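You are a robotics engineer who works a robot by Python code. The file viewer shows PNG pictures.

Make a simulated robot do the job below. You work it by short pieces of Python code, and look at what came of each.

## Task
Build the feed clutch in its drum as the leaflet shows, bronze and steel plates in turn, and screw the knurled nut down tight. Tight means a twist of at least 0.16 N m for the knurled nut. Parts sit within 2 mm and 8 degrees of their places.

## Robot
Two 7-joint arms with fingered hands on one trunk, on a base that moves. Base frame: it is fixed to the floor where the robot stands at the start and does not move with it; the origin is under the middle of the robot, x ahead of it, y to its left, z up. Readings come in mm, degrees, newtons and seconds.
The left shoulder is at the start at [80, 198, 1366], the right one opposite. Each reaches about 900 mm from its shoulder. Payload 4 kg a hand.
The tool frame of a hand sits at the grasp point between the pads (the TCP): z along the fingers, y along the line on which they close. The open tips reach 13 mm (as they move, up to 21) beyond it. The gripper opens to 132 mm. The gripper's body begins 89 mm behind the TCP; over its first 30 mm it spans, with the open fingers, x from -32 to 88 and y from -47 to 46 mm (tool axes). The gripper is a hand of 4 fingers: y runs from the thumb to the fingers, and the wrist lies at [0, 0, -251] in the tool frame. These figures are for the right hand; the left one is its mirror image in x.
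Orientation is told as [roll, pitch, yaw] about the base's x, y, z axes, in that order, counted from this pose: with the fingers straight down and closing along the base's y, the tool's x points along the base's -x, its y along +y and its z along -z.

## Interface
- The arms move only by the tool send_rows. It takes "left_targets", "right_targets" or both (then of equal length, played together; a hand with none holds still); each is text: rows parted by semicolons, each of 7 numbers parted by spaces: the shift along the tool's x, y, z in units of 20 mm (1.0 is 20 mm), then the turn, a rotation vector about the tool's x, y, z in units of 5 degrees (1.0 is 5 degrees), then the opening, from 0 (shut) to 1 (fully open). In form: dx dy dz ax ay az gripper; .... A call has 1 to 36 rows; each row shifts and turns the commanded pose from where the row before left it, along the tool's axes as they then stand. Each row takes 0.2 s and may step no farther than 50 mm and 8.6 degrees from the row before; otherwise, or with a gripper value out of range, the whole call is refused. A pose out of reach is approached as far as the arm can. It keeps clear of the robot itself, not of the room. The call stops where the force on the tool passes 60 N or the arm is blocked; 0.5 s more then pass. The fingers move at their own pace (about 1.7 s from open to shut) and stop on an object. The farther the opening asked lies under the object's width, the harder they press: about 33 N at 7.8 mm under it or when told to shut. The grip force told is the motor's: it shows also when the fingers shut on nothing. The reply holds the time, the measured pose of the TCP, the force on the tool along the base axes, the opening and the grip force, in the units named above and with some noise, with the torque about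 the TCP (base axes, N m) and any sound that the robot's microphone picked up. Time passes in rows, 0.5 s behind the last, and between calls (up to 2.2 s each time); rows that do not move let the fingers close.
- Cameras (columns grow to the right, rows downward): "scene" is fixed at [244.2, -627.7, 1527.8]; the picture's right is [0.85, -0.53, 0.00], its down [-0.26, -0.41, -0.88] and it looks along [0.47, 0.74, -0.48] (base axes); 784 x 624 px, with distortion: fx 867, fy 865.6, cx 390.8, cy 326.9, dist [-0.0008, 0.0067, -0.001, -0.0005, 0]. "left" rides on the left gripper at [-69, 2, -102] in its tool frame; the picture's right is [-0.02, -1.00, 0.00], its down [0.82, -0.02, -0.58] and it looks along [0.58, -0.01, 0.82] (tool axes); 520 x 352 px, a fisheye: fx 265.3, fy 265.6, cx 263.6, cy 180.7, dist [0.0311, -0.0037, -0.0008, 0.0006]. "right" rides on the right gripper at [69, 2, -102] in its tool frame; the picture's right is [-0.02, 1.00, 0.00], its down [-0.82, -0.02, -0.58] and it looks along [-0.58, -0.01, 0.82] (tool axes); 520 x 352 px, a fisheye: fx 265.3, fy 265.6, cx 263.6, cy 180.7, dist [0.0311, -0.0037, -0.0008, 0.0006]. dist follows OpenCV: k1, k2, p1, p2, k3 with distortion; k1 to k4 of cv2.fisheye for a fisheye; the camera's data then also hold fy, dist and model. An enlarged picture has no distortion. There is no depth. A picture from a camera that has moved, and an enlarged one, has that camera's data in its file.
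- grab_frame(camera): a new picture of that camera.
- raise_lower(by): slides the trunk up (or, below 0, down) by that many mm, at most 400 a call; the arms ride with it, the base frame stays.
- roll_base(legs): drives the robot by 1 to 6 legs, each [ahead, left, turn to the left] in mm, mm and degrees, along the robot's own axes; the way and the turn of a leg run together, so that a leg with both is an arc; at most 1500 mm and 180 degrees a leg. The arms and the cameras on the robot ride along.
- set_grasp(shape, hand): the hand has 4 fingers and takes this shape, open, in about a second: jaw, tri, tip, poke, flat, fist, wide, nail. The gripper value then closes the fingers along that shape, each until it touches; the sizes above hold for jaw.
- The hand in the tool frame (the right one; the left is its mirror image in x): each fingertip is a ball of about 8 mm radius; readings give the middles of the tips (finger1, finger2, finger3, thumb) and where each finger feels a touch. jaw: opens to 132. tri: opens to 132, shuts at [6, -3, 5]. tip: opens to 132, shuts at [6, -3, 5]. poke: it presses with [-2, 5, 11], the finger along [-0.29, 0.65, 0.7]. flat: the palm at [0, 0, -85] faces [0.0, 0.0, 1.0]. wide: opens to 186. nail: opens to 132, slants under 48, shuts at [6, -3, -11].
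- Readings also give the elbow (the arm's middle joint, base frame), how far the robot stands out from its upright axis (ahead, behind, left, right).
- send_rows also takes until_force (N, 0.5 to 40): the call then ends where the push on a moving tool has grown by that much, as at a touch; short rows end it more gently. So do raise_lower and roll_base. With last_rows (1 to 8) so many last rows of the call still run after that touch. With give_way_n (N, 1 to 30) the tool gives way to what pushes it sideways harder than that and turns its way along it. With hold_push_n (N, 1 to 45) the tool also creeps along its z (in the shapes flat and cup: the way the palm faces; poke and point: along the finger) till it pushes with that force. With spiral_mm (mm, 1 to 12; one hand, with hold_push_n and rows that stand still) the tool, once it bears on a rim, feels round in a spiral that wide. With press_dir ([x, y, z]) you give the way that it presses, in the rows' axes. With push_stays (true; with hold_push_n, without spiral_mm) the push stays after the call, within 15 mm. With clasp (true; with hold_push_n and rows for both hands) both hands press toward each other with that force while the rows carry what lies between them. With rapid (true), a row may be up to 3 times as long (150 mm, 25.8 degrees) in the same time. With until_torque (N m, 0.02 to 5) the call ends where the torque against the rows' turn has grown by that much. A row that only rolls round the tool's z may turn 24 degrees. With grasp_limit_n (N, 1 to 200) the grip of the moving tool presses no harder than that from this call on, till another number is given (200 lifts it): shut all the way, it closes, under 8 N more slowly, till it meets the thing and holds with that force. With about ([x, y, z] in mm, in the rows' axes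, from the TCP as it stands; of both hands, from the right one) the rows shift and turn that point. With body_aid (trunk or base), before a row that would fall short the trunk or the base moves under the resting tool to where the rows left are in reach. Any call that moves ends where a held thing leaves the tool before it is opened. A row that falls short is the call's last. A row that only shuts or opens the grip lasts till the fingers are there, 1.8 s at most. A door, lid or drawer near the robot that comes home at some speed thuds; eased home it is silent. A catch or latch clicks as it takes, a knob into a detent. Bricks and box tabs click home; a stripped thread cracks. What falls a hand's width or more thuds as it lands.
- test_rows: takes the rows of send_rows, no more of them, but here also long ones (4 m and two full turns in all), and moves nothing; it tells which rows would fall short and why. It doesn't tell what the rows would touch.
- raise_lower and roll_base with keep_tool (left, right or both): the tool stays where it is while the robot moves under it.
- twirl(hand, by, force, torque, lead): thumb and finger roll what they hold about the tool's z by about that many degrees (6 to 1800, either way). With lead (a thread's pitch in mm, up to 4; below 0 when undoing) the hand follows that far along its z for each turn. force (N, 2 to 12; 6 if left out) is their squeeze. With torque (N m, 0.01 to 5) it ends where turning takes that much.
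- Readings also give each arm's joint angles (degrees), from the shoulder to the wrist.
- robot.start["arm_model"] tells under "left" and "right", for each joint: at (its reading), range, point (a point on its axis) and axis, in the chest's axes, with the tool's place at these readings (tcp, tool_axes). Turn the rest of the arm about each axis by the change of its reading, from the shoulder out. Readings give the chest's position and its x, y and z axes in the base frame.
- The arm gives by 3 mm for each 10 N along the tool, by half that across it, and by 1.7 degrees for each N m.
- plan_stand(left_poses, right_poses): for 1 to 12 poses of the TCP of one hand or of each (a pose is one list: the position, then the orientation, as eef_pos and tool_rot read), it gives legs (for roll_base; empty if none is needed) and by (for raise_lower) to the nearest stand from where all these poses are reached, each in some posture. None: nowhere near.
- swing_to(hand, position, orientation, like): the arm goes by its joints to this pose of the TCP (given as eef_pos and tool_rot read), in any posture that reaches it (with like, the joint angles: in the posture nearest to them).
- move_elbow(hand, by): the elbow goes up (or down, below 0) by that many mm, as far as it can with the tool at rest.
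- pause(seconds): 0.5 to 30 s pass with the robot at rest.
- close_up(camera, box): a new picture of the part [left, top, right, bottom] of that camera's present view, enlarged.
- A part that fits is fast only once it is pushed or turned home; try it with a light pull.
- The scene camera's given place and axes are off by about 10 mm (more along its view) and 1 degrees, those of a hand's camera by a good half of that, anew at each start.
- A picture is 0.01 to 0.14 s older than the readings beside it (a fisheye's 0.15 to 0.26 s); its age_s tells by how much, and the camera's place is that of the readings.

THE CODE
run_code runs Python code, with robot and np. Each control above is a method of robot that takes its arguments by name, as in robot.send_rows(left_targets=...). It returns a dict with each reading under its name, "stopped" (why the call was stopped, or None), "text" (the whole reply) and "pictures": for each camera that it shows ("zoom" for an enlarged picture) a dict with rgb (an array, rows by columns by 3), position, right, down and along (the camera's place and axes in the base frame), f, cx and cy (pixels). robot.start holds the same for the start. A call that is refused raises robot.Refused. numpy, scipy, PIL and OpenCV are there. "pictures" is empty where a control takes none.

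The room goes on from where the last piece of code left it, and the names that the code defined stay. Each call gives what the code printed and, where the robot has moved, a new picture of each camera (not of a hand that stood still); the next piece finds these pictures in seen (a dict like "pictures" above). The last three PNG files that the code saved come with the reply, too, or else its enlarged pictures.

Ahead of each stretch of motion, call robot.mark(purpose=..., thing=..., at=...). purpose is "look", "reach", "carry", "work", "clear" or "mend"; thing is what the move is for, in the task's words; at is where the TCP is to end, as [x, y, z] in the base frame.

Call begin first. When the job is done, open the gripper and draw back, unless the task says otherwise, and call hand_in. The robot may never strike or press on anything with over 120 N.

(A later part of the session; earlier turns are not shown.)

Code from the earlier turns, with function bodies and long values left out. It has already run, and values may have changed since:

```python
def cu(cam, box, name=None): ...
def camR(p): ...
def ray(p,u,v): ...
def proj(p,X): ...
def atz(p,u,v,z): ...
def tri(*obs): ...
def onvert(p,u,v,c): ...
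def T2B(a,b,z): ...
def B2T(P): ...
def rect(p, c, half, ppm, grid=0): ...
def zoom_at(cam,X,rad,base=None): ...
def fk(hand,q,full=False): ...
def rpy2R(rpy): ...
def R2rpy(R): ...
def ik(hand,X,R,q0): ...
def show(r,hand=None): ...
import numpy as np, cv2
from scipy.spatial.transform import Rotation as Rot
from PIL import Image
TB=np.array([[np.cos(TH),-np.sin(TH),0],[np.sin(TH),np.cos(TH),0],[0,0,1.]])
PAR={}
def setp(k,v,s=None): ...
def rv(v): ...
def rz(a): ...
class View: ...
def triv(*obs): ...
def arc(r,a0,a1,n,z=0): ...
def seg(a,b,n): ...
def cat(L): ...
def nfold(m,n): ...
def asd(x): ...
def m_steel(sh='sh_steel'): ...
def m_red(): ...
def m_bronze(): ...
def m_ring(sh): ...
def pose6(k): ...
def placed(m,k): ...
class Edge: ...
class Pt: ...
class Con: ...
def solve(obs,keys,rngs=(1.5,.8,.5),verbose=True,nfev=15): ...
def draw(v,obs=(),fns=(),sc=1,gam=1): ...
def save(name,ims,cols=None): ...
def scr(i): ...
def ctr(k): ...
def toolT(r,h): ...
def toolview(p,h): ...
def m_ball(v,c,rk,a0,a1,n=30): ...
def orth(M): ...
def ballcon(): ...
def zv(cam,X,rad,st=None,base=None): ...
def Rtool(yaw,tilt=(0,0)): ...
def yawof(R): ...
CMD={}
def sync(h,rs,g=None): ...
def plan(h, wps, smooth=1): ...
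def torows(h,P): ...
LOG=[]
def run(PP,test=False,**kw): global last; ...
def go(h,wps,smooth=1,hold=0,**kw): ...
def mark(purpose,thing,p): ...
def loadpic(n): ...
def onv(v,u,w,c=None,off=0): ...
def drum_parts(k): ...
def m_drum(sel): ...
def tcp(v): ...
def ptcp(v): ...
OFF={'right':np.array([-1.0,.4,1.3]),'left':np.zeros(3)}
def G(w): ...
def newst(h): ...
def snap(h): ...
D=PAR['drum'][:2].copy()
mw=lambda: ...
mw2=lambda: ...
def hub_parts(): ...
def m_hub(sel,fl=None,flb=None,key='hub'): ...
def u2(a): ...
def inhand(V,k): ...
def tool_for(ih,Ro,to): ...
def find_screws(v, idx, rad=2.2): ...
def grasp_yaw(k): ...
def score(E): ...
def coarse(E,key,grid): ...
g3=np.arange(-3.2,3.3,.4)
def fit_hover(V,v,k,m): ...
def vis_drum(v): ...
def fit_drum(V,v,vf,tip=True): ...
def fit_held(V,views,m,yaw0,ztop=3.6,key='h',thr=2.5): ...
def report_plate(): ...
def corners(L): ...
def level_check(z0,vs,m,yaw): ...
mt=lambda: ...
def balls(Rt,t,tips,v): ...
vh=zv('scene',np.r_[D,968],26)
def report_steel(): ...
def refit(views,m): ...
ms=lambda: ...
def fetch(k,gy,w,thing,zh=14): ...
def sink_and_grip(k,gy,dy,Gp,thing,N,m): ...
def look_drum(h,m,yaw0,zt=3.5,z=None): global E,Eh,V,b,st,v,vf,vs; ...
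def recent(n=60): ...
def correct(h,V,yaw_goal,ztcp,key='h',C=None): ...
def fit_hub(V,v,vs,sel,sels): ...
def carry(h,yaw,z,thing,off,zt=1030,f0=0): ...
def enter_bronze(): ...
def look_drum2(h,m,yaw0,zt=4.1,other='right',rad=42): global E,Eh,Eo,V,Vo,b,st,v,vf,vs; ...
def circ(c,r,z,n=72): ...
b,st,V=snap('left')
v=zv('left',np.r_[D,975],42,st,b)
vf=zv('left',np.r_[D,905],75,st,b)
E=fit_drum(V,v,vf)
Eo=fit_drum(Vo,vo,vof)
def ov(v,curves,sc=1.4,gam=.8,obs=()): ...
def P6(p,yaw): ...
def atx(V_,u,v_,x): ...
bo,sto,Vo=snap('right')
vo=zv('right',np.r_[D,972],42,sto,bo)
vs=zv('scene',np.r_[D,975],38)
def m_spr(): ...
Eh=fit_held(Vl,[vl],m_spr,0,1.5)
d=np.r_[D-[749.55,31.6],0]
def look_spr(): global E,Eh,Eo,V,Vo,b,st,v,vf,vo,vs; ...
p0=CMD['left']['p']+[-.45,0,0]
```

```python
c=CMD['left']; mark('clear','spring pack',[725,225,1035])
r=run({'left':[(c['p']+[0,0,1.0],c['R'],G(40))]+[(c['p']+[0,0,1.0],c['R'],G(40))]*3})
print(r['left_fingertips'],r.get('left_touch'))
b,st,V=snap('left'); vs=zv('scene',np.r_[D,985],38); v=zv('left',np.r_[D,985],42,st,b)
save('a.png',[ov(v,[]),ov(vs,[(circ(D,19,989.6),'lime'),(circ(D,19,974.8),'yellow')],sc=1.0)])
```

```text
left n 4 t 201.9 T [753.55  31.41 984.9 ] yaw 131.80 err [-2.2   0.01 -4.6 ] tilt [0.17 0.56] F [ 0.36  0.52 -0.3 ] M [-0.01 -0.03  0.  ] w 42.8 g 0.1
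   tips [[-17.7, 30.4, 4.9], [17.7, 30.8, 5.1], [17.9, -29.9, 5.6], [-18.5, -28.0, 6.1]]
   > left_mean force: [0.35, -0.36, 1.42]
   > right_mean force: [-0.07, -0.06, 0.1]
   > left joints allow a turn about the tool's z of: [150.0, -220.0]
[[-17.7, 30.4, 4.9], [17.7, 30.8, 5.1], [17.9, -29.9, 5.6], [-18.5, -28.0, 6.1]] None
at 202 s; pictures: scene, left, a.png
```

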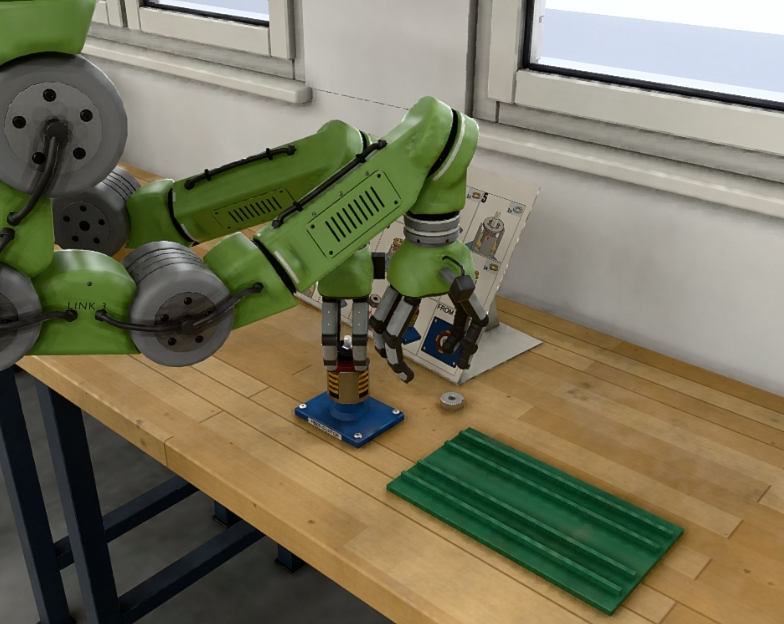

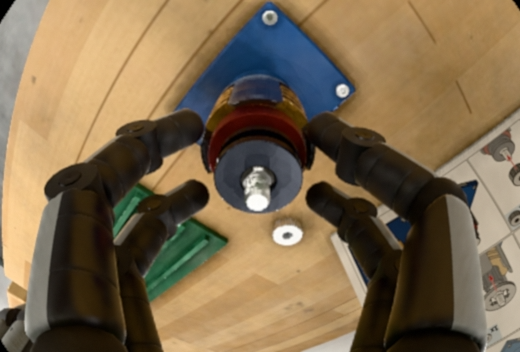

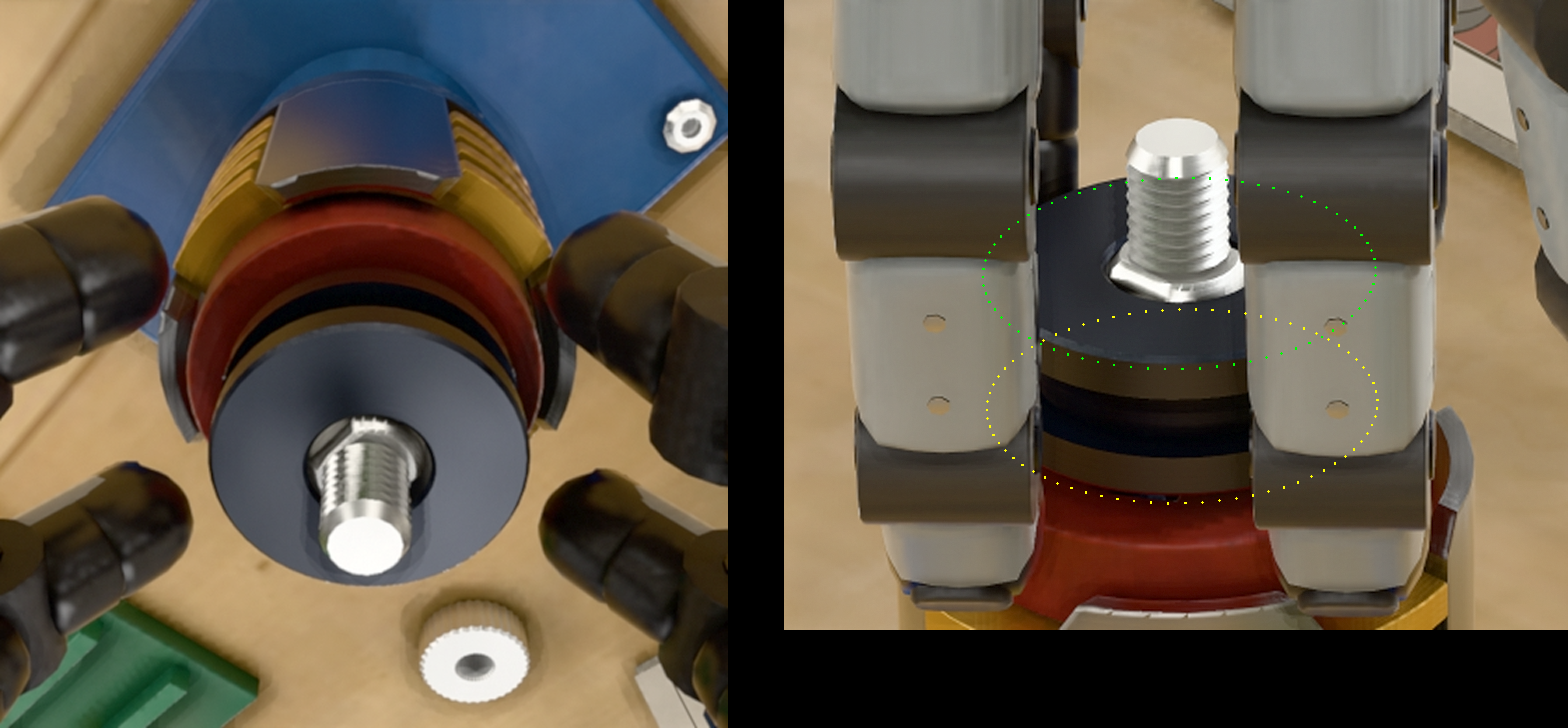

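```python
CMD['left']['p']=np.array([753.3,31.,984.5]); p=CMD['left']['p']
Pl=plan('left',[(np.r_[p[:2],1010],None,None,13),(np.r_[p[:2]+[-1,8],1032],None,None,20),([745,100,1040],-238,None,32),([722,235,1035],-258,None,34)])
Gn=np.r_[PAR['nut'][:2],895.2]; OFF['right']=np.array([-.5,-1,1.])
Pr=plan('right',[([790,-104,1020],52,None,26),(Gn+[-6,-6,60],30,G(42),36),(Gn+[0,0,16]-OFF['right'],28,G(40),16)])
k=6; Pr=[(CMD['right']['p'],CMD['right']['R'],CMD['right']['g'])]*k+Pr
n=max(len(Pr),len(Pl))+2; print(len(Pr),len(Pl))
Pl=Pl+[Pl[-1]]*(n-len(Pl)); Pr=Pr+[Pr[-1]]*(n-len(Pr))
run({'right':Pr,'left':Pl},test=True)
```

```text
17 12
19 rows: left hand would fall short: row 9, 10, 11 (row 9: joint 3, 6 at its end (1 is at the shoulder); short by 10.0 mm and 1.0 degrees; the last pose is in reach with the trunk moved by 50.0 mm; with body_aid the robot looks for a place from which the rows are in reach)
left fingertips at the last pose, as now bent (base frame): [[594.0, 427.0, 1033.0], [611.0, 396.0, 1033.0], [664.0, 423.0, 1032.0], [646.0, 455.0, 1033.0]]
right fingertips at the last pose, as now bent (base frame): [[813.0, 202.0, 905.0], [839.0, 227.0, 906.0], [888.0, 176.0, 906.0], [862.0, 150.0, 905.0]]
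at 202 s; pictures: scene
```

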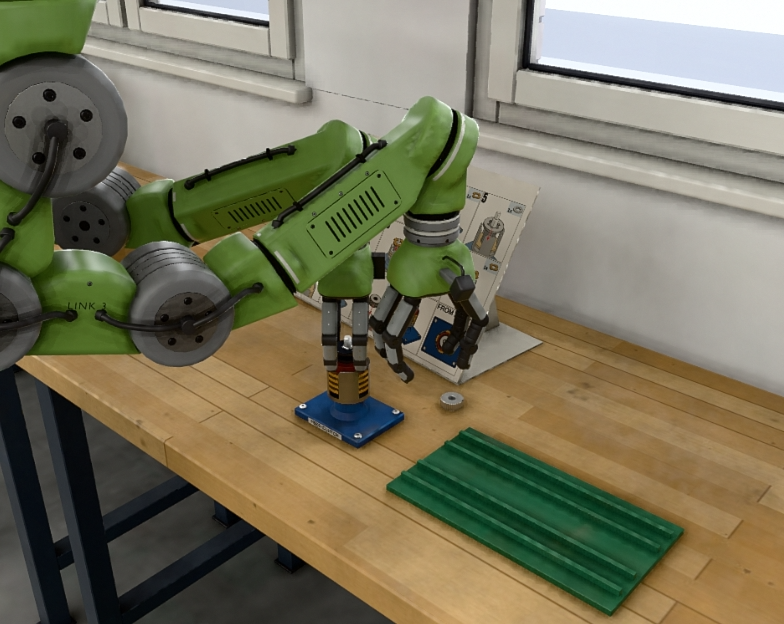

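```python
Pl=plan('left',[(np.r_[p[:2],1010],None,None,13),(np.r_[p[:2]+[1,8],1030],None,None,20),([772,100,1032],-244,None,32),([812,245,1015],-284,None,34)])
Pl=Pl+[Pl[-1]]*(n-len(Pl))
r=run({'right':Pr,'left':Pl},test=True)
if 'every row is in reach' in r['text']:
    mark('reach','knurled nut',Gn+[0,0,16])
    r=run({'right':Pr,'left':Pl})
    b,st,V=snap('right'); v=zv('right',PAR['nut'][:3]-[0,0,4],28,st,b); s=PAR['nut']
    vs=zv('scene',np.r_[D,980],42)
    save('a.png',[ov(v,[(circ(s,16,s[2]),'lime'),(circ(s,16,880.4),'yellow'),(circ(s,4.5,s[2],24),'lime')]),ov(vs,[],sc=1.0)])
```

```text
19 rows: every row is in reach
left fingertips at the last pose, as now bent (base frame): [[682.0, 477.0, 1013.0], [684.0, 441.0, 1013.0], [744.0, 443.0, 1012.0], [741.0, 479.0, 1014.0]]
right fingertips at the last pose, as now bent (base frame): [[813.0, 202.0, 905.0], [839.0, 227.0, 906.0], [888.0, 176.0, 906.0], [862.0, 150.0, 905.0]]
right n 19 t 206.7 T [868.43 -53.75 910.  ] yaw 28.10 err [-2.08 -2.08 -0.2 ] tilt [0. 0.] F [ 0.54  0.05 -0.5 ] M [ 0.02 -0.04  0.04] w 41.4 g 0.1
   tips [[18.3, 28.5, 4.9], [-18.2, 27.9, 4.9], [-18.1, -29.0, 5.5], [19.5, -28.6, 5.3]]
left n 19 t 206.7 T [ 814.49  246.13 1017.1 ] yaw 75.80 err [2.49 1.13 2.1 ] tilt [0.17 0.27] F [-0.69  0.51  0.2 ] M [ 0.02 -0.02 -0.01] w 39.2 g 0.0
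   tips [[-18.0, 28.0, 4.0], [17.7, 28.7, 4.2], [17.7, -27.9, 4.8], [-19.0, -27.8, 5.6]]
   > left_mean force: [-0.29, -0.01, 0.03]
   > right_mean force: [0.05, 0.03, -0.14]
   > left joints allow a turn about the tool's z of: [70.0, -280.0]
   > right joints allow a turn about the tool's z of: [260.0, -100.0]
at 207 s; pictures: scene, right, left, a.png
```

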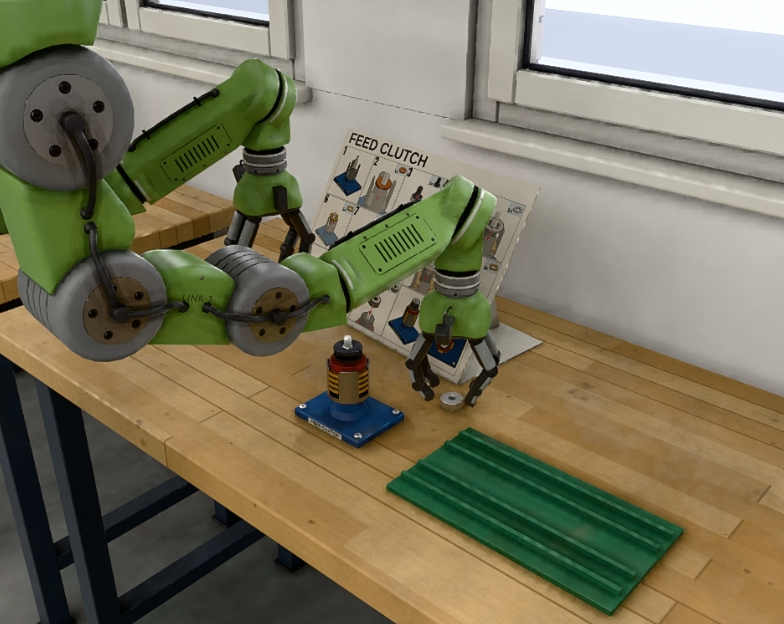

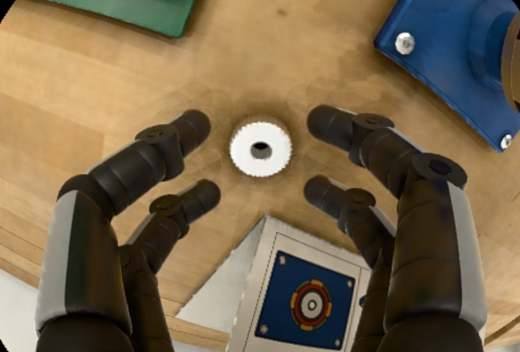

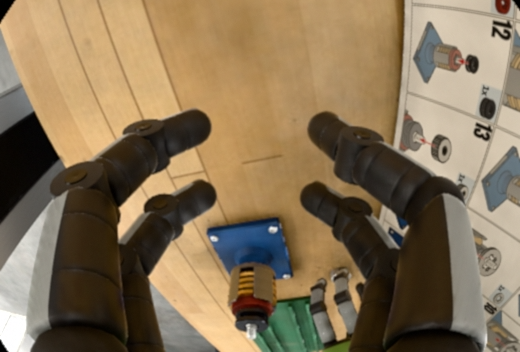

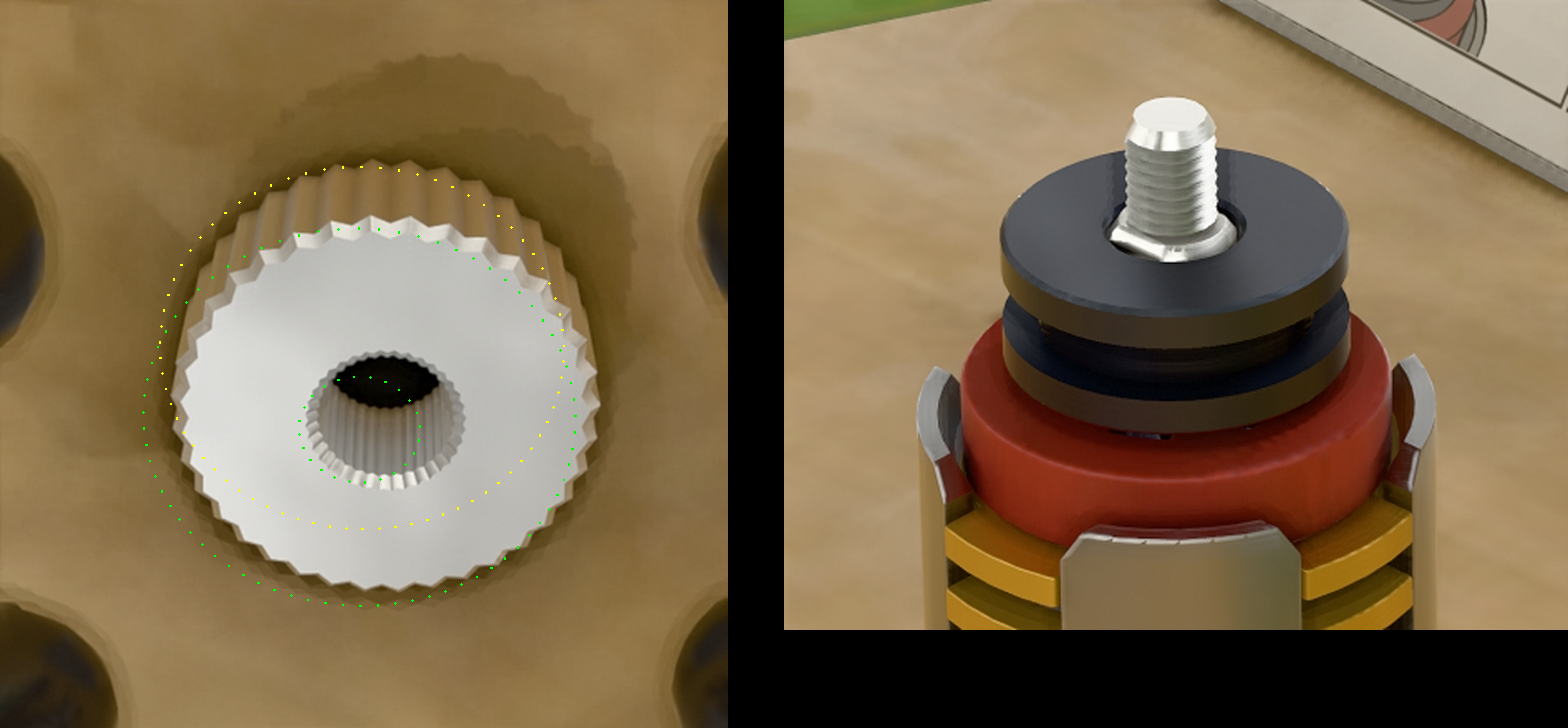

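```python
def m_nut(): return cat([arc(PAR['sh_nut'][0],0,352.5,48),arc(PAR['sh_nut'][1],0,345,24)])
setp('sh_nut',[15.3,5.8],[.6,.6])
c0=v.atz(386/1.4,419/1.4,891.6); print(c0)
setp('nut',[c0[0],c0[1],891.6,0],[3,3,.2,.01])
def m_nutb(): return cat([arc(PAR['sh_nut'][1],0,345,24)])
e=Edge(v,placed(m_nutb,'nut'),thr=2.0); _=solve([e],['nut','sh_nut'],rngs=(.5,.4,.3)); Rt,t=ptcp(V); print('in tool',Rt.T@(PAR['nut'][:3]-t))
s=PAR['nut']
save('a.png',[ov(v,[(circ(s,15.7,s[2]-.5),'lime'),(circ(s,15.7,880.9),'yellow')],obs=[e],sc=1.6)])
a=cu('left',[395,10,520,180]); b2=cu('left',[455,135,520,235])
Image.fromarray(np.hstack([np.array(Image.fromarray(np.rot90(x['rgb'])).resize((760,560))) for x in (a,b2)])).save('b.png')
```

```text
[868.29 -51.31 891.6 ]
nut [868.54 -51.27 891.6    0.  ] +- [0.13 0.07 0.2  0.01]
sh_nut [15.3   5.84] +- [0.6  0.04]
res [(19, 0.38)]
tcp [866.52 -52.67 908.99] yaw 27.99 tilt [-0.08 -0.04] err [-3.99 -1.   -1.21]
in tool [-2.47  0.29 17.38]
at 207 s; pictures: a.png, b.png
```

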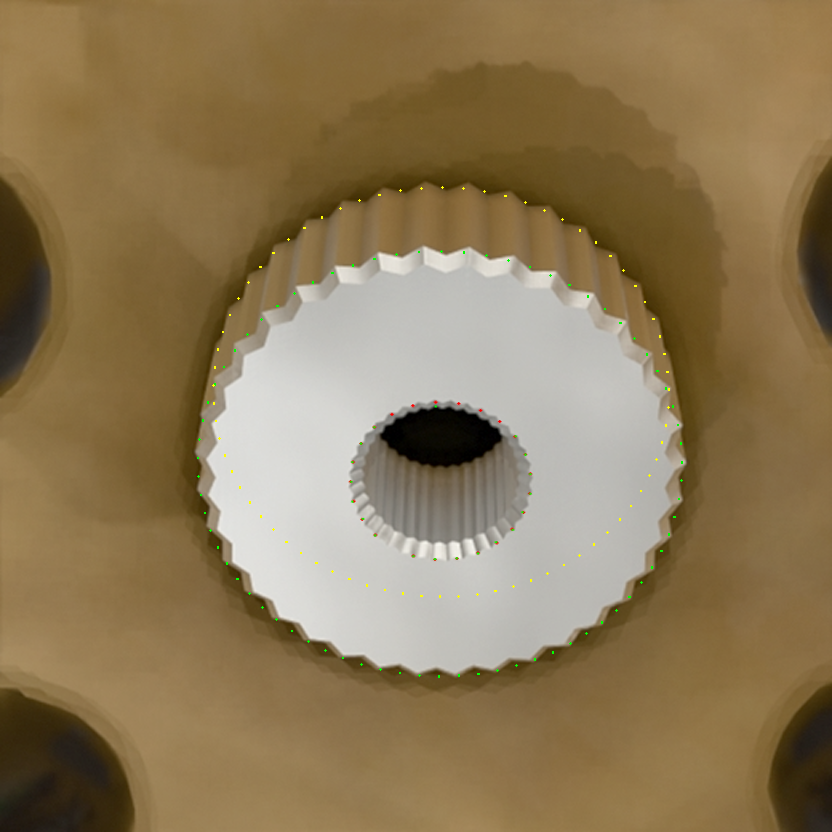

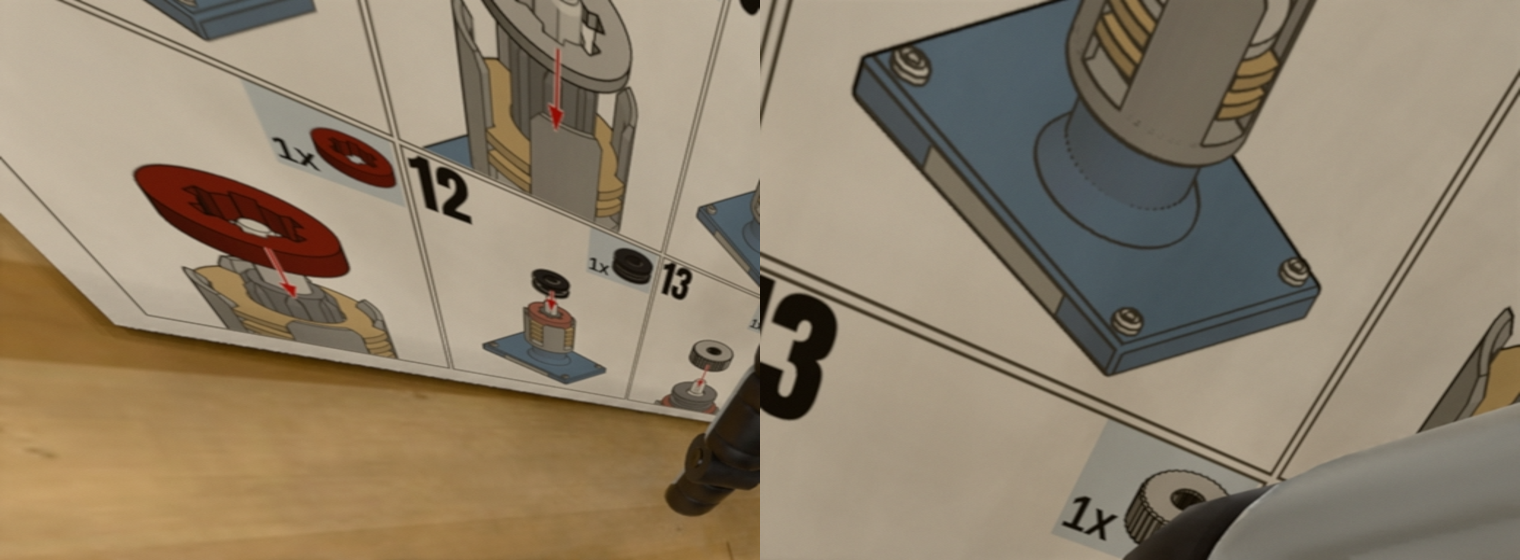

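```python
a=cu('left',[432,44,480,84]); b2=cu('left',[400,108,456,164])
Image.fromarray(np.hstack([np.array(Image.fromarray(np.rot90(x['rgb'])).resize((700,700))) for x in (a,b2)])).save('b.png')
Image.open('leaf2.png').save('c.png')
```

```text
at 207 s; pictures: b.png, c.png
```

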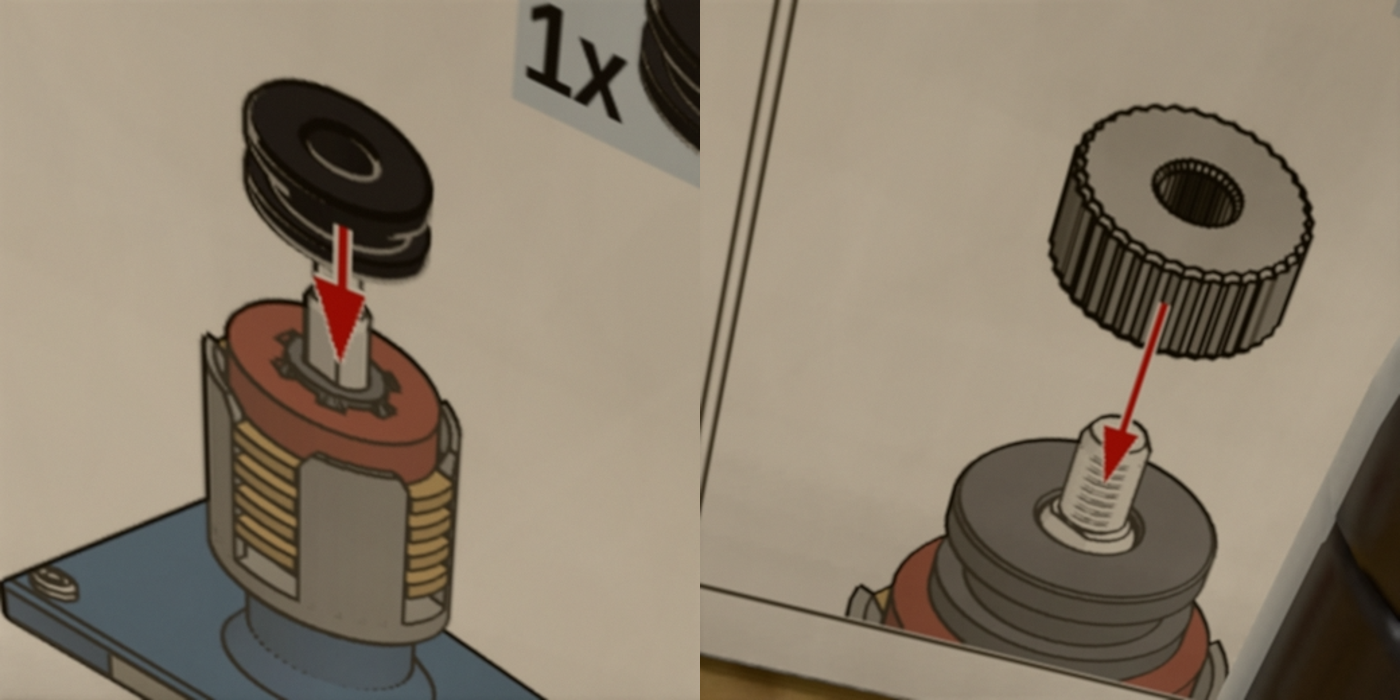

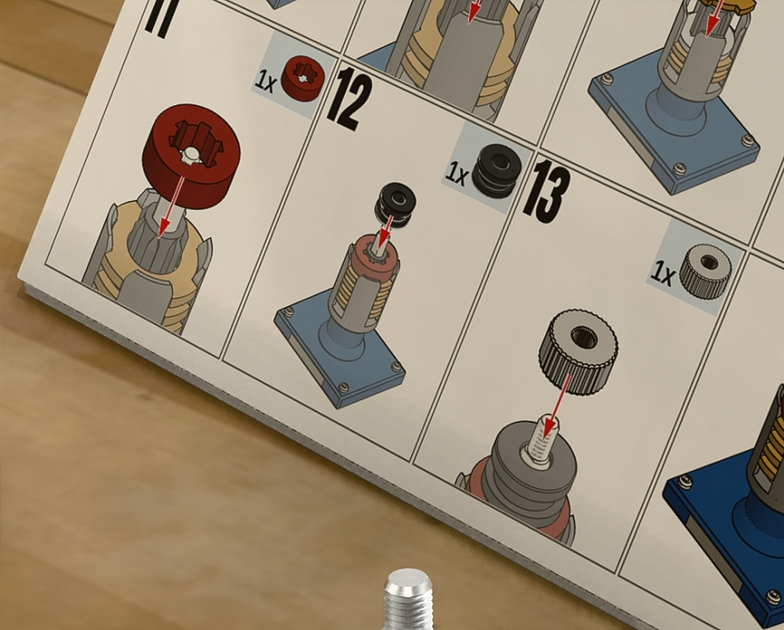

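```python
Gn=np.r_[PAR['nut'][:2],895.0]; d=Gn-tcp(V)[1]; print(d)
mark('reach','knurled nut',Gn)
p=CMD['right']['p']+d*[.85,.85,1]
r=go('right',[(p+[0,0,6],None,G(34),4),(p+[0,0,2],None,G(32),4),(p,None,None,1.2)],smooth=0,until_force=3,hold=1)
b,st,V=snap('right'); v=zv('right',PAR['nut'][:3]-[0,0,4],32,st,b)
e=Edge(v,placed(m_nutb,'nut'),thr=2.5); coarse([e],st,{0:g3,1:g3}); _=solve([e],[st],rngs=(.5,.4,.3),verbose=False); Rt,t=ptcp(V); print('in tool',Rt.T@(PAR['nut'][:3]-t))
s=PAR['nut']
save('a.png',[ov(v,[(circ(s,15.7,s[2]-.5),'lime'),(circ(s,15.7,880.9),'yellow')],obs=[e],sc=1.6)])
```

```text
[  2.02   1.4  -13.99]
right n 7 t 208.2 T [871.13 -52.66 897.1 ] yaw 28.10 err [-1.1  -2.18  0.89] tilt [0. 0.] F [-0.88 -0.16  0.2 ] M [-0.01  0.01  0.  ] w 32.1 g 0.1
   tips [[18.2, 23.3, 4.9], [-17.5, 23.8, 5.3], [-18.0, -24.4, 4.7], [19.0, -24.0, 5.6]]
   > right joints allow a turn about the tool's z of: [260.0, -90.0]
tcp [868.59 -51.34 896.08] yaw 28.01 tilt [-0.16  0.02] err [-3.64 -0.86 -0.13]
in tool [-0.01  0.07  4.48]
at 208 s; pictures: scene, right, a.png
```

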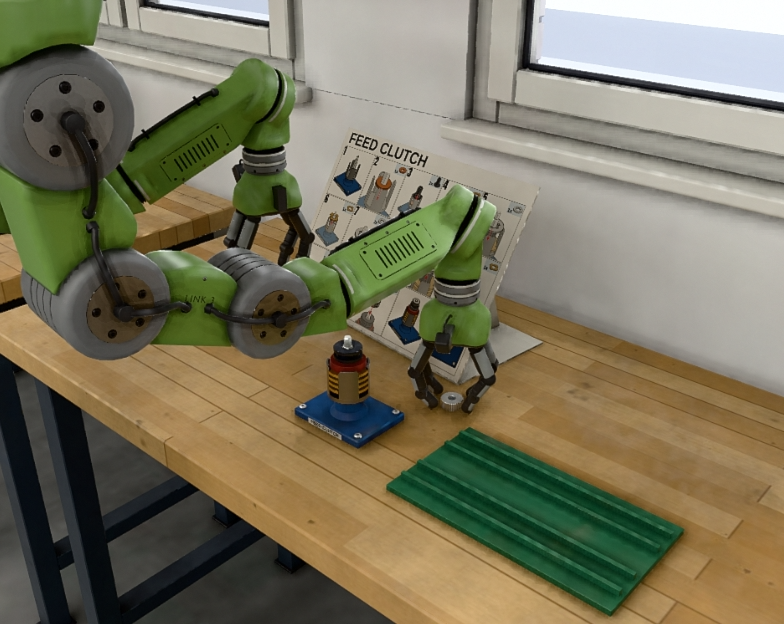

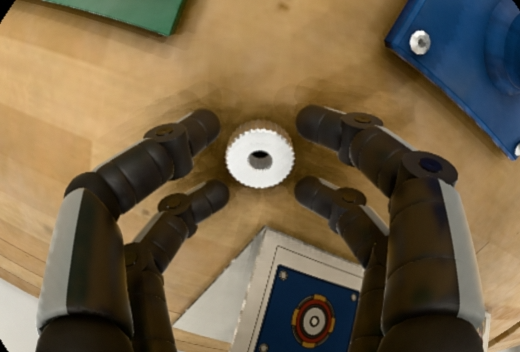

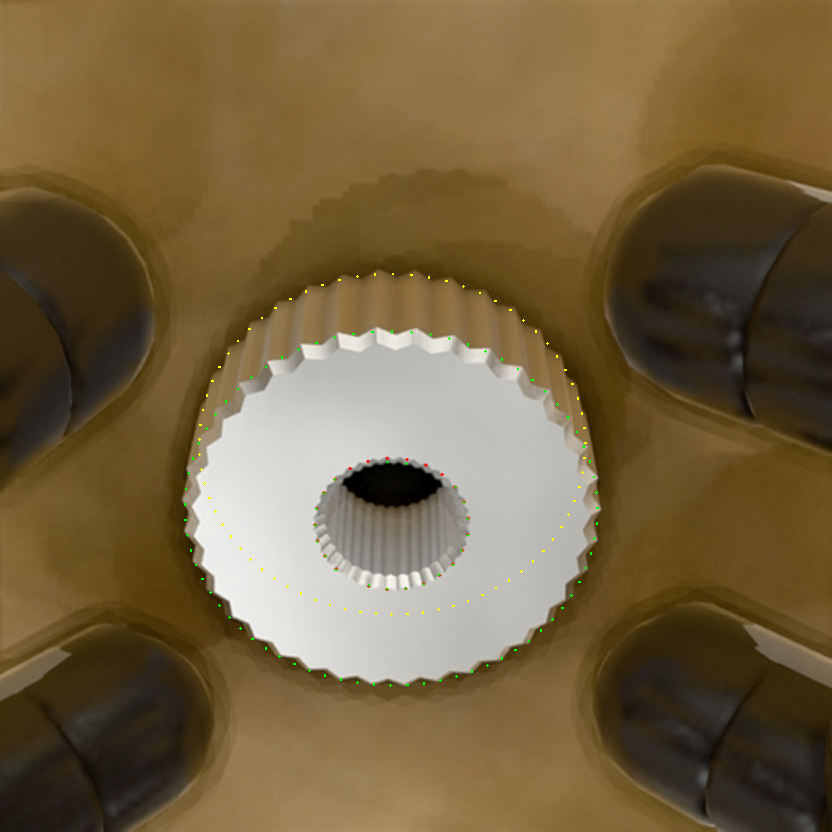

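```python
c=CMD['right']; pz=c['p'].copy()
r=run({'right':[(pz,c['R'],c['g'])]*3+[(pz,c['R'],0)]},grasp_limit_n=7,hold_push_n=2.5)
b,st,V=snap('right'); v=zv('right',PAR['nut'][:3]-[0,0,4],32,st,b)
e=Edge(v,placed(m_nutb,'nut'),thr=2.5); coarse([e],st,{0:g3,1:g3}); _=solve([e],[st],rngs=(.5,.4,.3),verbose=False); Rt,t=ptcp(V); print('in tool',Rt.T@(PAR['nut'][:3]-t))
s=PAR['nut']
save('a.png',[ov(v,[(circ(s,15.7,s[2]-.5),'lime'),(circ(s,15.7,880.9),'yellow')],obs=[e],sc=1.6)])
```

```text
right n 4 t 210.5 T [871.81 -52.12 893.7 ] yaw 28.10 err [-0.42 -1.64 -2.51] tilt [0. 0.] F [ 0.45 -0.23  0.4 ] M [-0.    0.03 -0.02] w 8.4 g 7.3
   tips [[18.0, 10.0, 3.6], [-18.3, 11.0, 3.9], [-18.0, -10.2, 3.8], [19.3, -9.2, 4.2]]
   > left_mean force: [0.13, -0.02, 0.04]
   > right_mean force: [-0.15, 0.12, 1.25]
   > right_touch: [[13.6, 8.0, 4.3], [-14.4, 7.4, 4.1], [-13.2, -8.3, 4.1], [15.6, -6.2, 5.0]]
   > right joints allow a turn about the tool's z of: [260.0, -90.0]
tcp [869.18 -51.46 891.26] yaw 28.09 tilt [-0.15  0.08] err [-3.05 -0.98 -4.95]
in tool [ 0.47  0.47 -0.33]
at 211 s; pictures: scene, right, a.png
```

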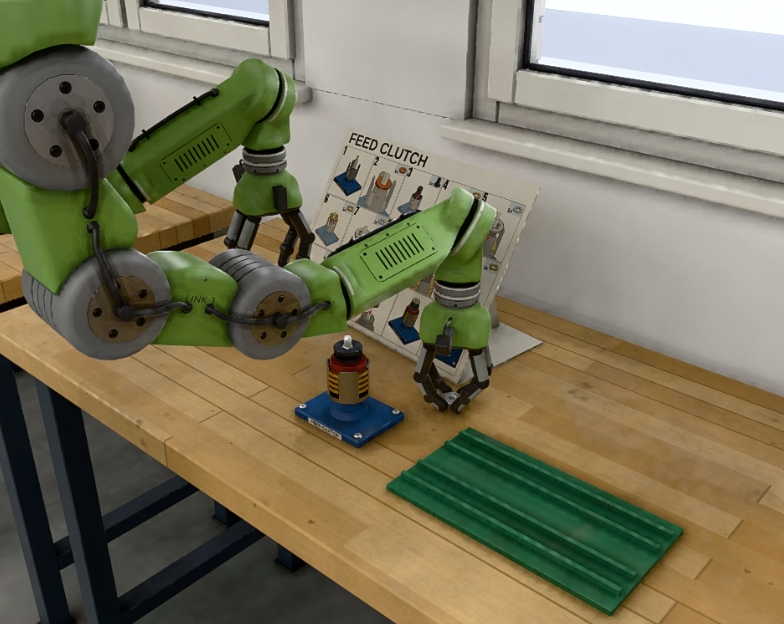

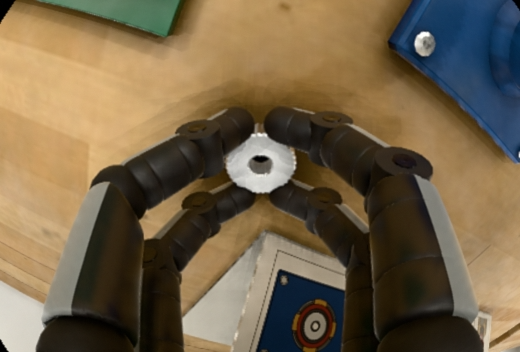

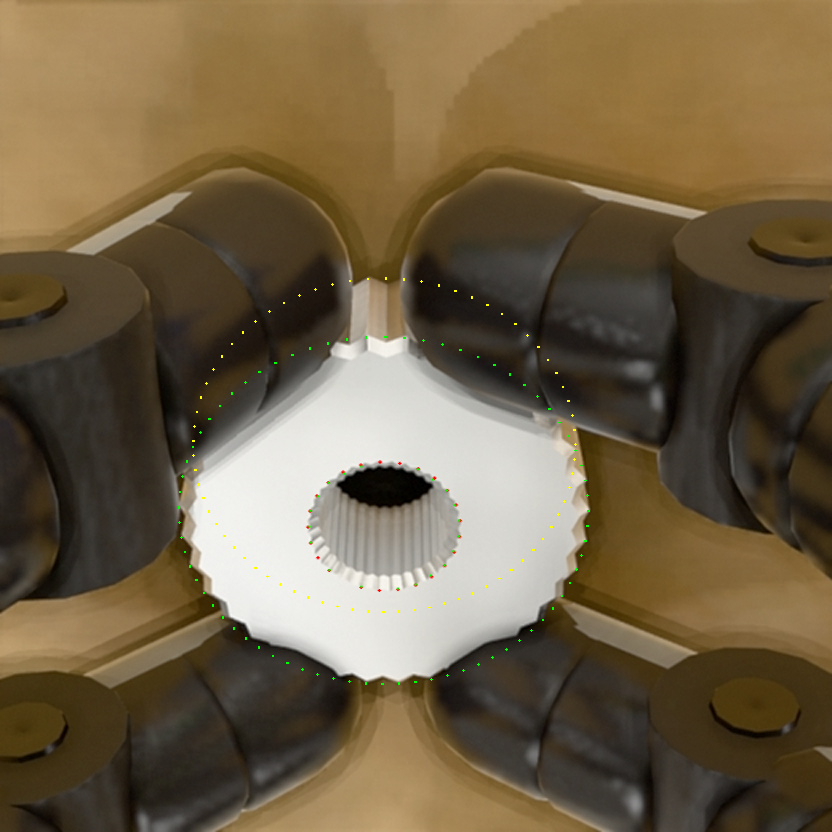

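```python
CMD['right']['p']=np.array([871.,-52.,893.]); p0=CMD['right']['p'].copy(); mark('carry','knurled nut',np.r_[D,1022])
r=go('right',[(p0+[0,0,5],None,None,2.5),(p0+[-1,0,19],None,None,7)],smooth=0,hold=1)
b,st,V=snap('right'); t=tcp(V)[1]; v=zv('right',t-[0,0,4],30,st,b)
Eh=fit_held(V,[v],m_nutb,0,0); print(inhand(V,'h')[1]); ptcp(V)
def nutc(key='h'):
    Ro,to=pose6(key); return [(circ([0,0],15.7,dz)@Ro.T+to,c) for dz,c in ((-.5,'lime'),(-10.7,'yellow'))]
vs=zv('scene',t-[0,0,4],30)
save('a.png',[ov(v,nutc(),obs=Eh),ov(vs,nutc(),sc=1)])
print(r['text'])
```

```text
right n 6 t 212.2 T [870.03 -51.41 912.7 ] yaw 28.10 err [0.03 0.59 0.7 ] tilt [0. 0.] F [ 1.21 -0.14 -0.3 ] M [-0.   -0.04 -0.02] w 8.5 g 7.2
   tips [[18.0, 10.0, 3.6], [-18.3, 10.5, 3.8], [-18.0, -10.2, 3.8], [19.3, -9.2, 4.2]]
   > right_touch: [[13.0, 7.9, 3.8], [-13.6, 6.9, 3.6], [-13.3, -8.7, 3.6], [15.3, -6.5, 3.8]]
   > right joints allow a turn about the tool's z of: [260.0, -100.0]
held fit [(24, 0.3)] pose [868.71 -50.59 910.49  -0.03   0.6    0.98] +- [0.6  0.28 1.03 9.   1.62 1.65] offset [116.01 -80.76] top under tcp 0.71
[-0.3   0.26  0.71]
tcp [868.57 -50.96 911.19] yaw 28.04 tilt [-0.03 -0.14] err [-1.43  1.04 -0.81]
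t: 212.2
left_eef_pos: [715.0, 459.8, 1017.5]
left_tool_rot: [-0.1, -0.2, 91.8]
left_contact_force: [0.0, 0.2, -0.3]
left_moment: [-0.01, -0.02, 0.0]
left_gripper_width: 39.2
left_grasp_force: 0.1
left_shape: jaw
left_fingertips: [[-18.0, 28.0, 4.0], [17.7, 28.7, 4.2], [17.7, -27.9, 4.8], [-19.0, -27.8, 5.6]]
left_joint angles: [-12.7, -24.0, 84.7, 56.7, 70.9, -160.7, -100.0]
left_elbow: [426.7, 493.4, 1163.6]
right_eef_pos: [850.5, 190.4, 912.7]
right_tool_rot: [0.0, 0.0, 44.1]
right_contact_force: [1.2, 0.2, -0.3]
right_moment: [0.01, -0.04, -0.02]
right_gripper_width: 8.5
right_grasp_force: 7.2
right_shape: tip
right_fingertips: [[18.0, 10.0, 3.6], [-18.3, 10.5, 3.8], [-18.0, -10.2, 3.8], [19.3, -9.2, 4.2]]
right_touch: [[13.0, 7.9, 3.8], [-13.6, 6.9, 3.6], [-13.3, -8.7, 3.6], [15.3, -6.5, 3.8]]
right_joint angles: [-3.6, 5.5, 53.0, 42.6, 44.4, -125.9, -80.5]
right_elbow: [544.5, 140.7, 1140.7]
right joints allow a turn about the tool's z of: [260.0, -100.0]
trunk travel left (down, up): [-776.0, 64.0]
robot x, y, heading: [267.4, 301.1, 5.7]
stands out: [627.0, 275.0, 279.0, 275.0]
chest position: [274.0, 301.8, 1367.1]
chest axes: [[0.9952, 0.0983, -0.0024], [-0.0983, 0.9952, 0.0002], [0.0024, 0.0001, 1.0]]
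at 212 s; pictures: scene, right, a.png
```

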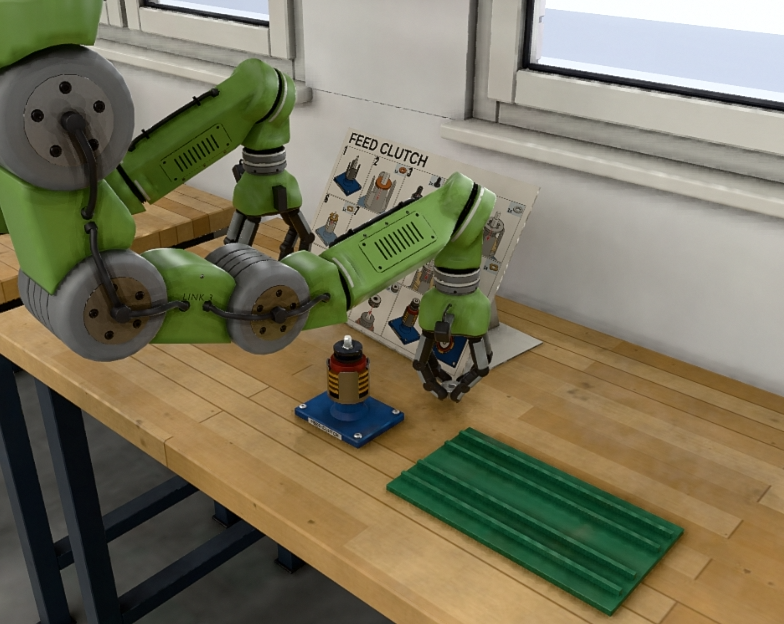

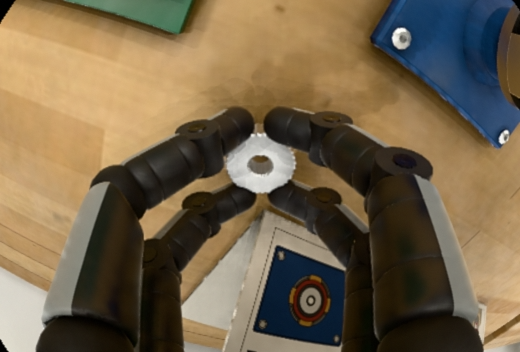

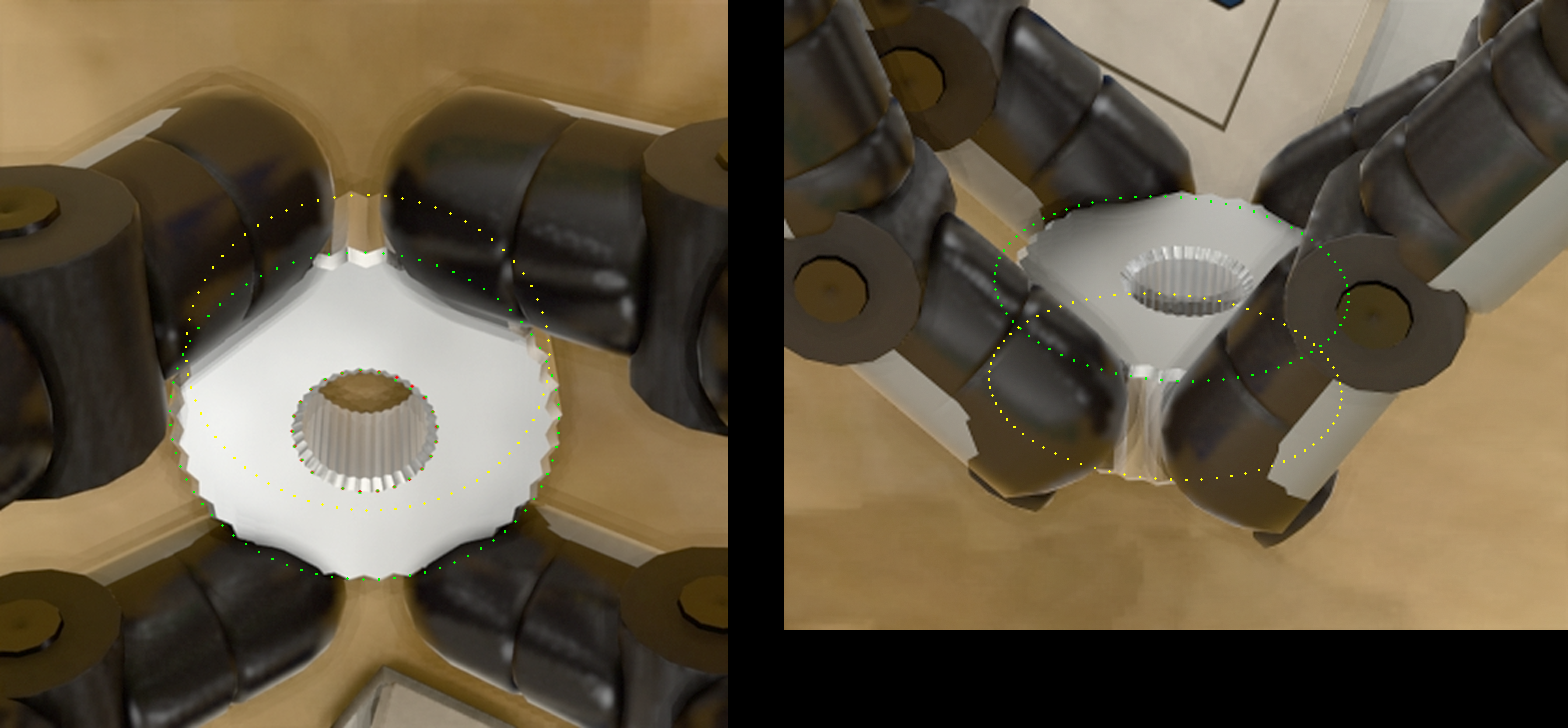

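```python
h='right'; p0=CMD[h]['p'].copy(); off=np.array([-1.5,0,0.])
def wnut(yaw): return [(p0+[-12,4,45],36,None,24),([800,-4,1024],36+(yaw-36)*.7,None,26),(np.r_[D+[6,-4],1030]-off,yaw-4,None,16),(np.r_[D,1023]-off,yaw,None,8)]
for yaw in (110,130):
    go(h,wnut(yaw),test=True)
def rows_txt(P,c):
    out=[]; p,R=c['p'],c['R']
    for pn,Rn,g in P:
        d=R.T@(pn-p)/20; w=np.degrees(Rot.from_matrix(R.T@Rn).as_rotvec())/5; out.append(' '.join('%.4f'%x for x in (*d,*w,g))); p,R=pn,Rn
    return out
P=plan(h,wnut(110)); rows=rows_txt(P,CMD[h])+['0 0 0.5 0 0 0 0']+['0 0 0.005 0 0 4.8 0']*14
print(len(rows),robot.test_rows(right_targets='; '.join(rows))['text'])
```

```text
16 rows: every row is in reach
right fingertips at the last pose, as now bent (base frame): [[718.0, 217.0, 1020.0], [697.0, 246.0, 1020.0], [713.0, 258.0, 1020.0], [734.0, 227.0, 1020.0]]
17 rows: every row is in reach
right fingertips at the last pose, as now bent (base frame): [[725.0, 219.0, 1020.0], [695.0, 239.0, 1020.0], [707.0, 256.0, 1020.0], [737.0, 234.0, 1020.0]]
31 right hand would fall short: row 31 (row 31: joint 3, 7 at its end (1 is at the shoulder); short by 3.0 mm and 26.0 degrees; another posture of the arm reaches the last pose; with body_aid the robot looks for a place from which the rows are in reach)
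right fingertips at the last pose, as now bent (base frame): [[727.0, 220.0, 1008.0], [695.0, 238.0, 1008.0], [705.0, 255.0, 1008.0], [737.0, 236.0, 1008.0]]
at 212 s; pictures: scene
```

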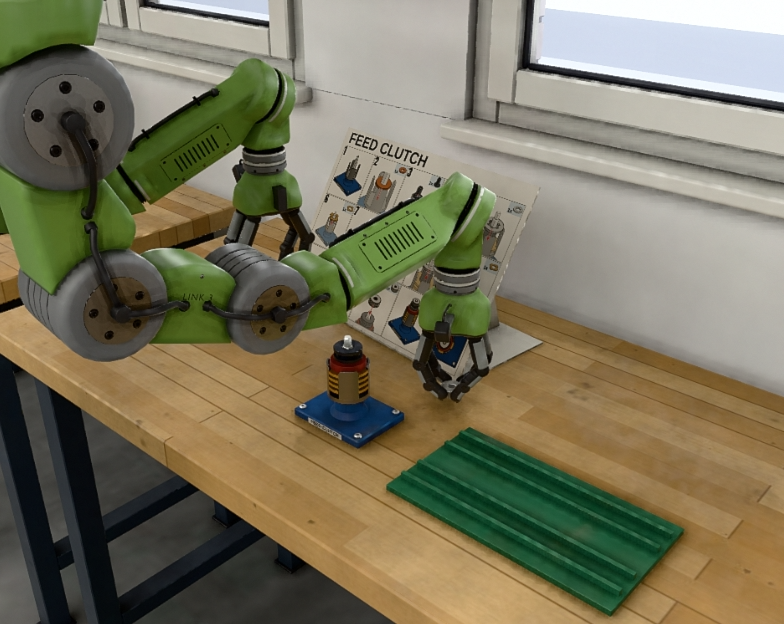

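```python
C=np.array(r['chest axes']).T; c0=np.array(r['chest position']); q0=np.array(r['right_joint angles'])
for dz in (0,55):
    for z in (1030,1015,1002):
        X=C.T@(TB@np.r_[D,z]-c0-[0,0,dz]); Rr=C.T@TB@Rtool(-20)
        q,err=ik('right',X,Rr,np.array([20.,-22,75,58,55,-140,0])); print(dz,z,np.round(q),round(err,2))
```

```text
0 1030 [ -14.  -32.   95.   54.   68. -157.    1.] 0.0
0 1015 [ -14.  -32.   92.   55.   65. -153.   -1.] 0.0
0 1002 [ -14.  -31.   88.   58.   63. -152.   -3.] 0.0
55 1030 [ -14.  -30.   80.   62.   60. -148.   -6.] 0.0
55 1015 [ -14.  -29.   77.   63.   58. -145.   -9.] 0.0
55 1002 [ -14.  -28.   74.   64.   56. -142.  -10.] 0.0
at 212 s; pictures: none, as the robot has not moved
```

```python
mark('carry','knurled nut',np.r_[D,1023])
z0={h:toolT(r,h)[1][2] for h in ('left','right')}
r=robot.raise_lower(by=50); LOG.append(r); last=r
print(r['stopped'],r['chest position'],r['right_fingertips'],r.get('right_touch'))
for h in CMD: CMD[h]['p']=CMD[h]['p']+[0,0,50]; print(h,toolT(r,h)[1],CMD[h]['p'])
h='right'; p0=CMD[h]['p'].copy(); yaw=120
w=[(p0+[-22,12,36],46,None,22),([795,0,1026],88,None,22),(np.r_[D+[6,-4],1030]-off,yaw-4,None,14),(np.r_[D,1023.5]-off,yaw,None,7)]
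t_=go(h,w,test=True)
if 'every row is in reach' in t_['text'] and r.get('right_touch'):
    r=go(h,w,hold=2)
def look_nut(tip=False):
    global b,st,V,v,vf,vs,vo,E,Eh,Vo,Eo,vh
    b,st,V=snap('right'); z=CMD['right']['p'][2]
    v=zv('right',np.r_[D,min(z,985)],42+max(0,z-990)*.5,st,b); vf=zv('right',np.r_[D,905],75,st,b)
    E=fit_drum(V,v,vf,tip=tip); t=tcp(V)[1]; vh=zv('right',t-[0,0,3],27,st,b); Eh=fit_held(V,[vh],m_nutb,0,.3)
    bo,sto,Vo=snap('left'); vo=zv('left',np.r_[D,z-22],40,sto,bo); vs=zv('scene',np.r_[D,z-12],32)
    cs=nutc()+[(circ(D,3.98,1004.4,16),'red')]
    save('a.png',[draw(v,E,sc=1.4),ov(vh,cs,obs=Eh,gam=1)]); save('b.png',[ov(vo,[]),ov(vs,cs,sc=1.0)])
look_nut()
```

```text
None [275.1, 301.1, 1413.4] [[18.0, 10.0, 3.6], [-18.3, 10.5, 3.8], [-18.0, -10.2, 3.8], [19.3, -9.2, 4.2]] [[13.7, 7.4, 4.7], [-13.7, 7.3, 3.3], [-13.0, -8.3, 3.2], [15.1, -5.1, 3.0]]
right [871.17 -51.42 963.2 ] [870. -52. 962.]
left [ 814.4   243.97 1067.5 ] [ 812.  245. 1065.]
15 rows: every row is in reach
right fingertips at the last pose, as now bent (base frame): [[723.0, 218.0, 1020.0], [697.0, 243.0, 1020.0], [710.0, 257.0, 1020.0], [736.0, 231.0, 1020.0]]
right n 17 t 216.8 T [ 754.76   30.54 1023.8 ] yaw 120.20 err [0.56 0.37 0.3 ] tilt [-0.09 -0.05] F [-0.74  0.32 -1.1 ] M [ 0.03 -0.02 -0.01] w 8.6 g 7.1
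   tips [[18.0, 10.0, 3.6], [-18.3, 10.5, 3.8], [-18.0, -10.2, 3.8], [19.3, -9.2, 4.2]]
   > left_mean force: [0.15, -0.33, 0.28]
   > right_mean force: [-0.26, 0.16, -0.68]
   > right_touch: [[13.0, 6.9, 4.0], [-14.4, 6.8, 4.4], [-13.5, -6.7, 3.4], [14.8, -6.4, 4.1]]
   > right joints allow a turn about the tool's z of: [320.0, -40.0]
drum fit [(55, 0.26), (36, 0.57)]
tcp [ 753.05   29.67 1023.14] yaw 119.95 tilt [-0.04 -0.13] err [-1.15 -0.5  -0.36]
held fit [(23, 0.52)] pose [ 752.19   30.09 1021.95   -0.21   -1.19   -2.91] +- [0.35 0.66 1.16 9.   1.62 1.47] offset [-0.51 -0.09] top under tcp 1.19
at 217 s; pictures: scene, right, left, a.png, b.png
```

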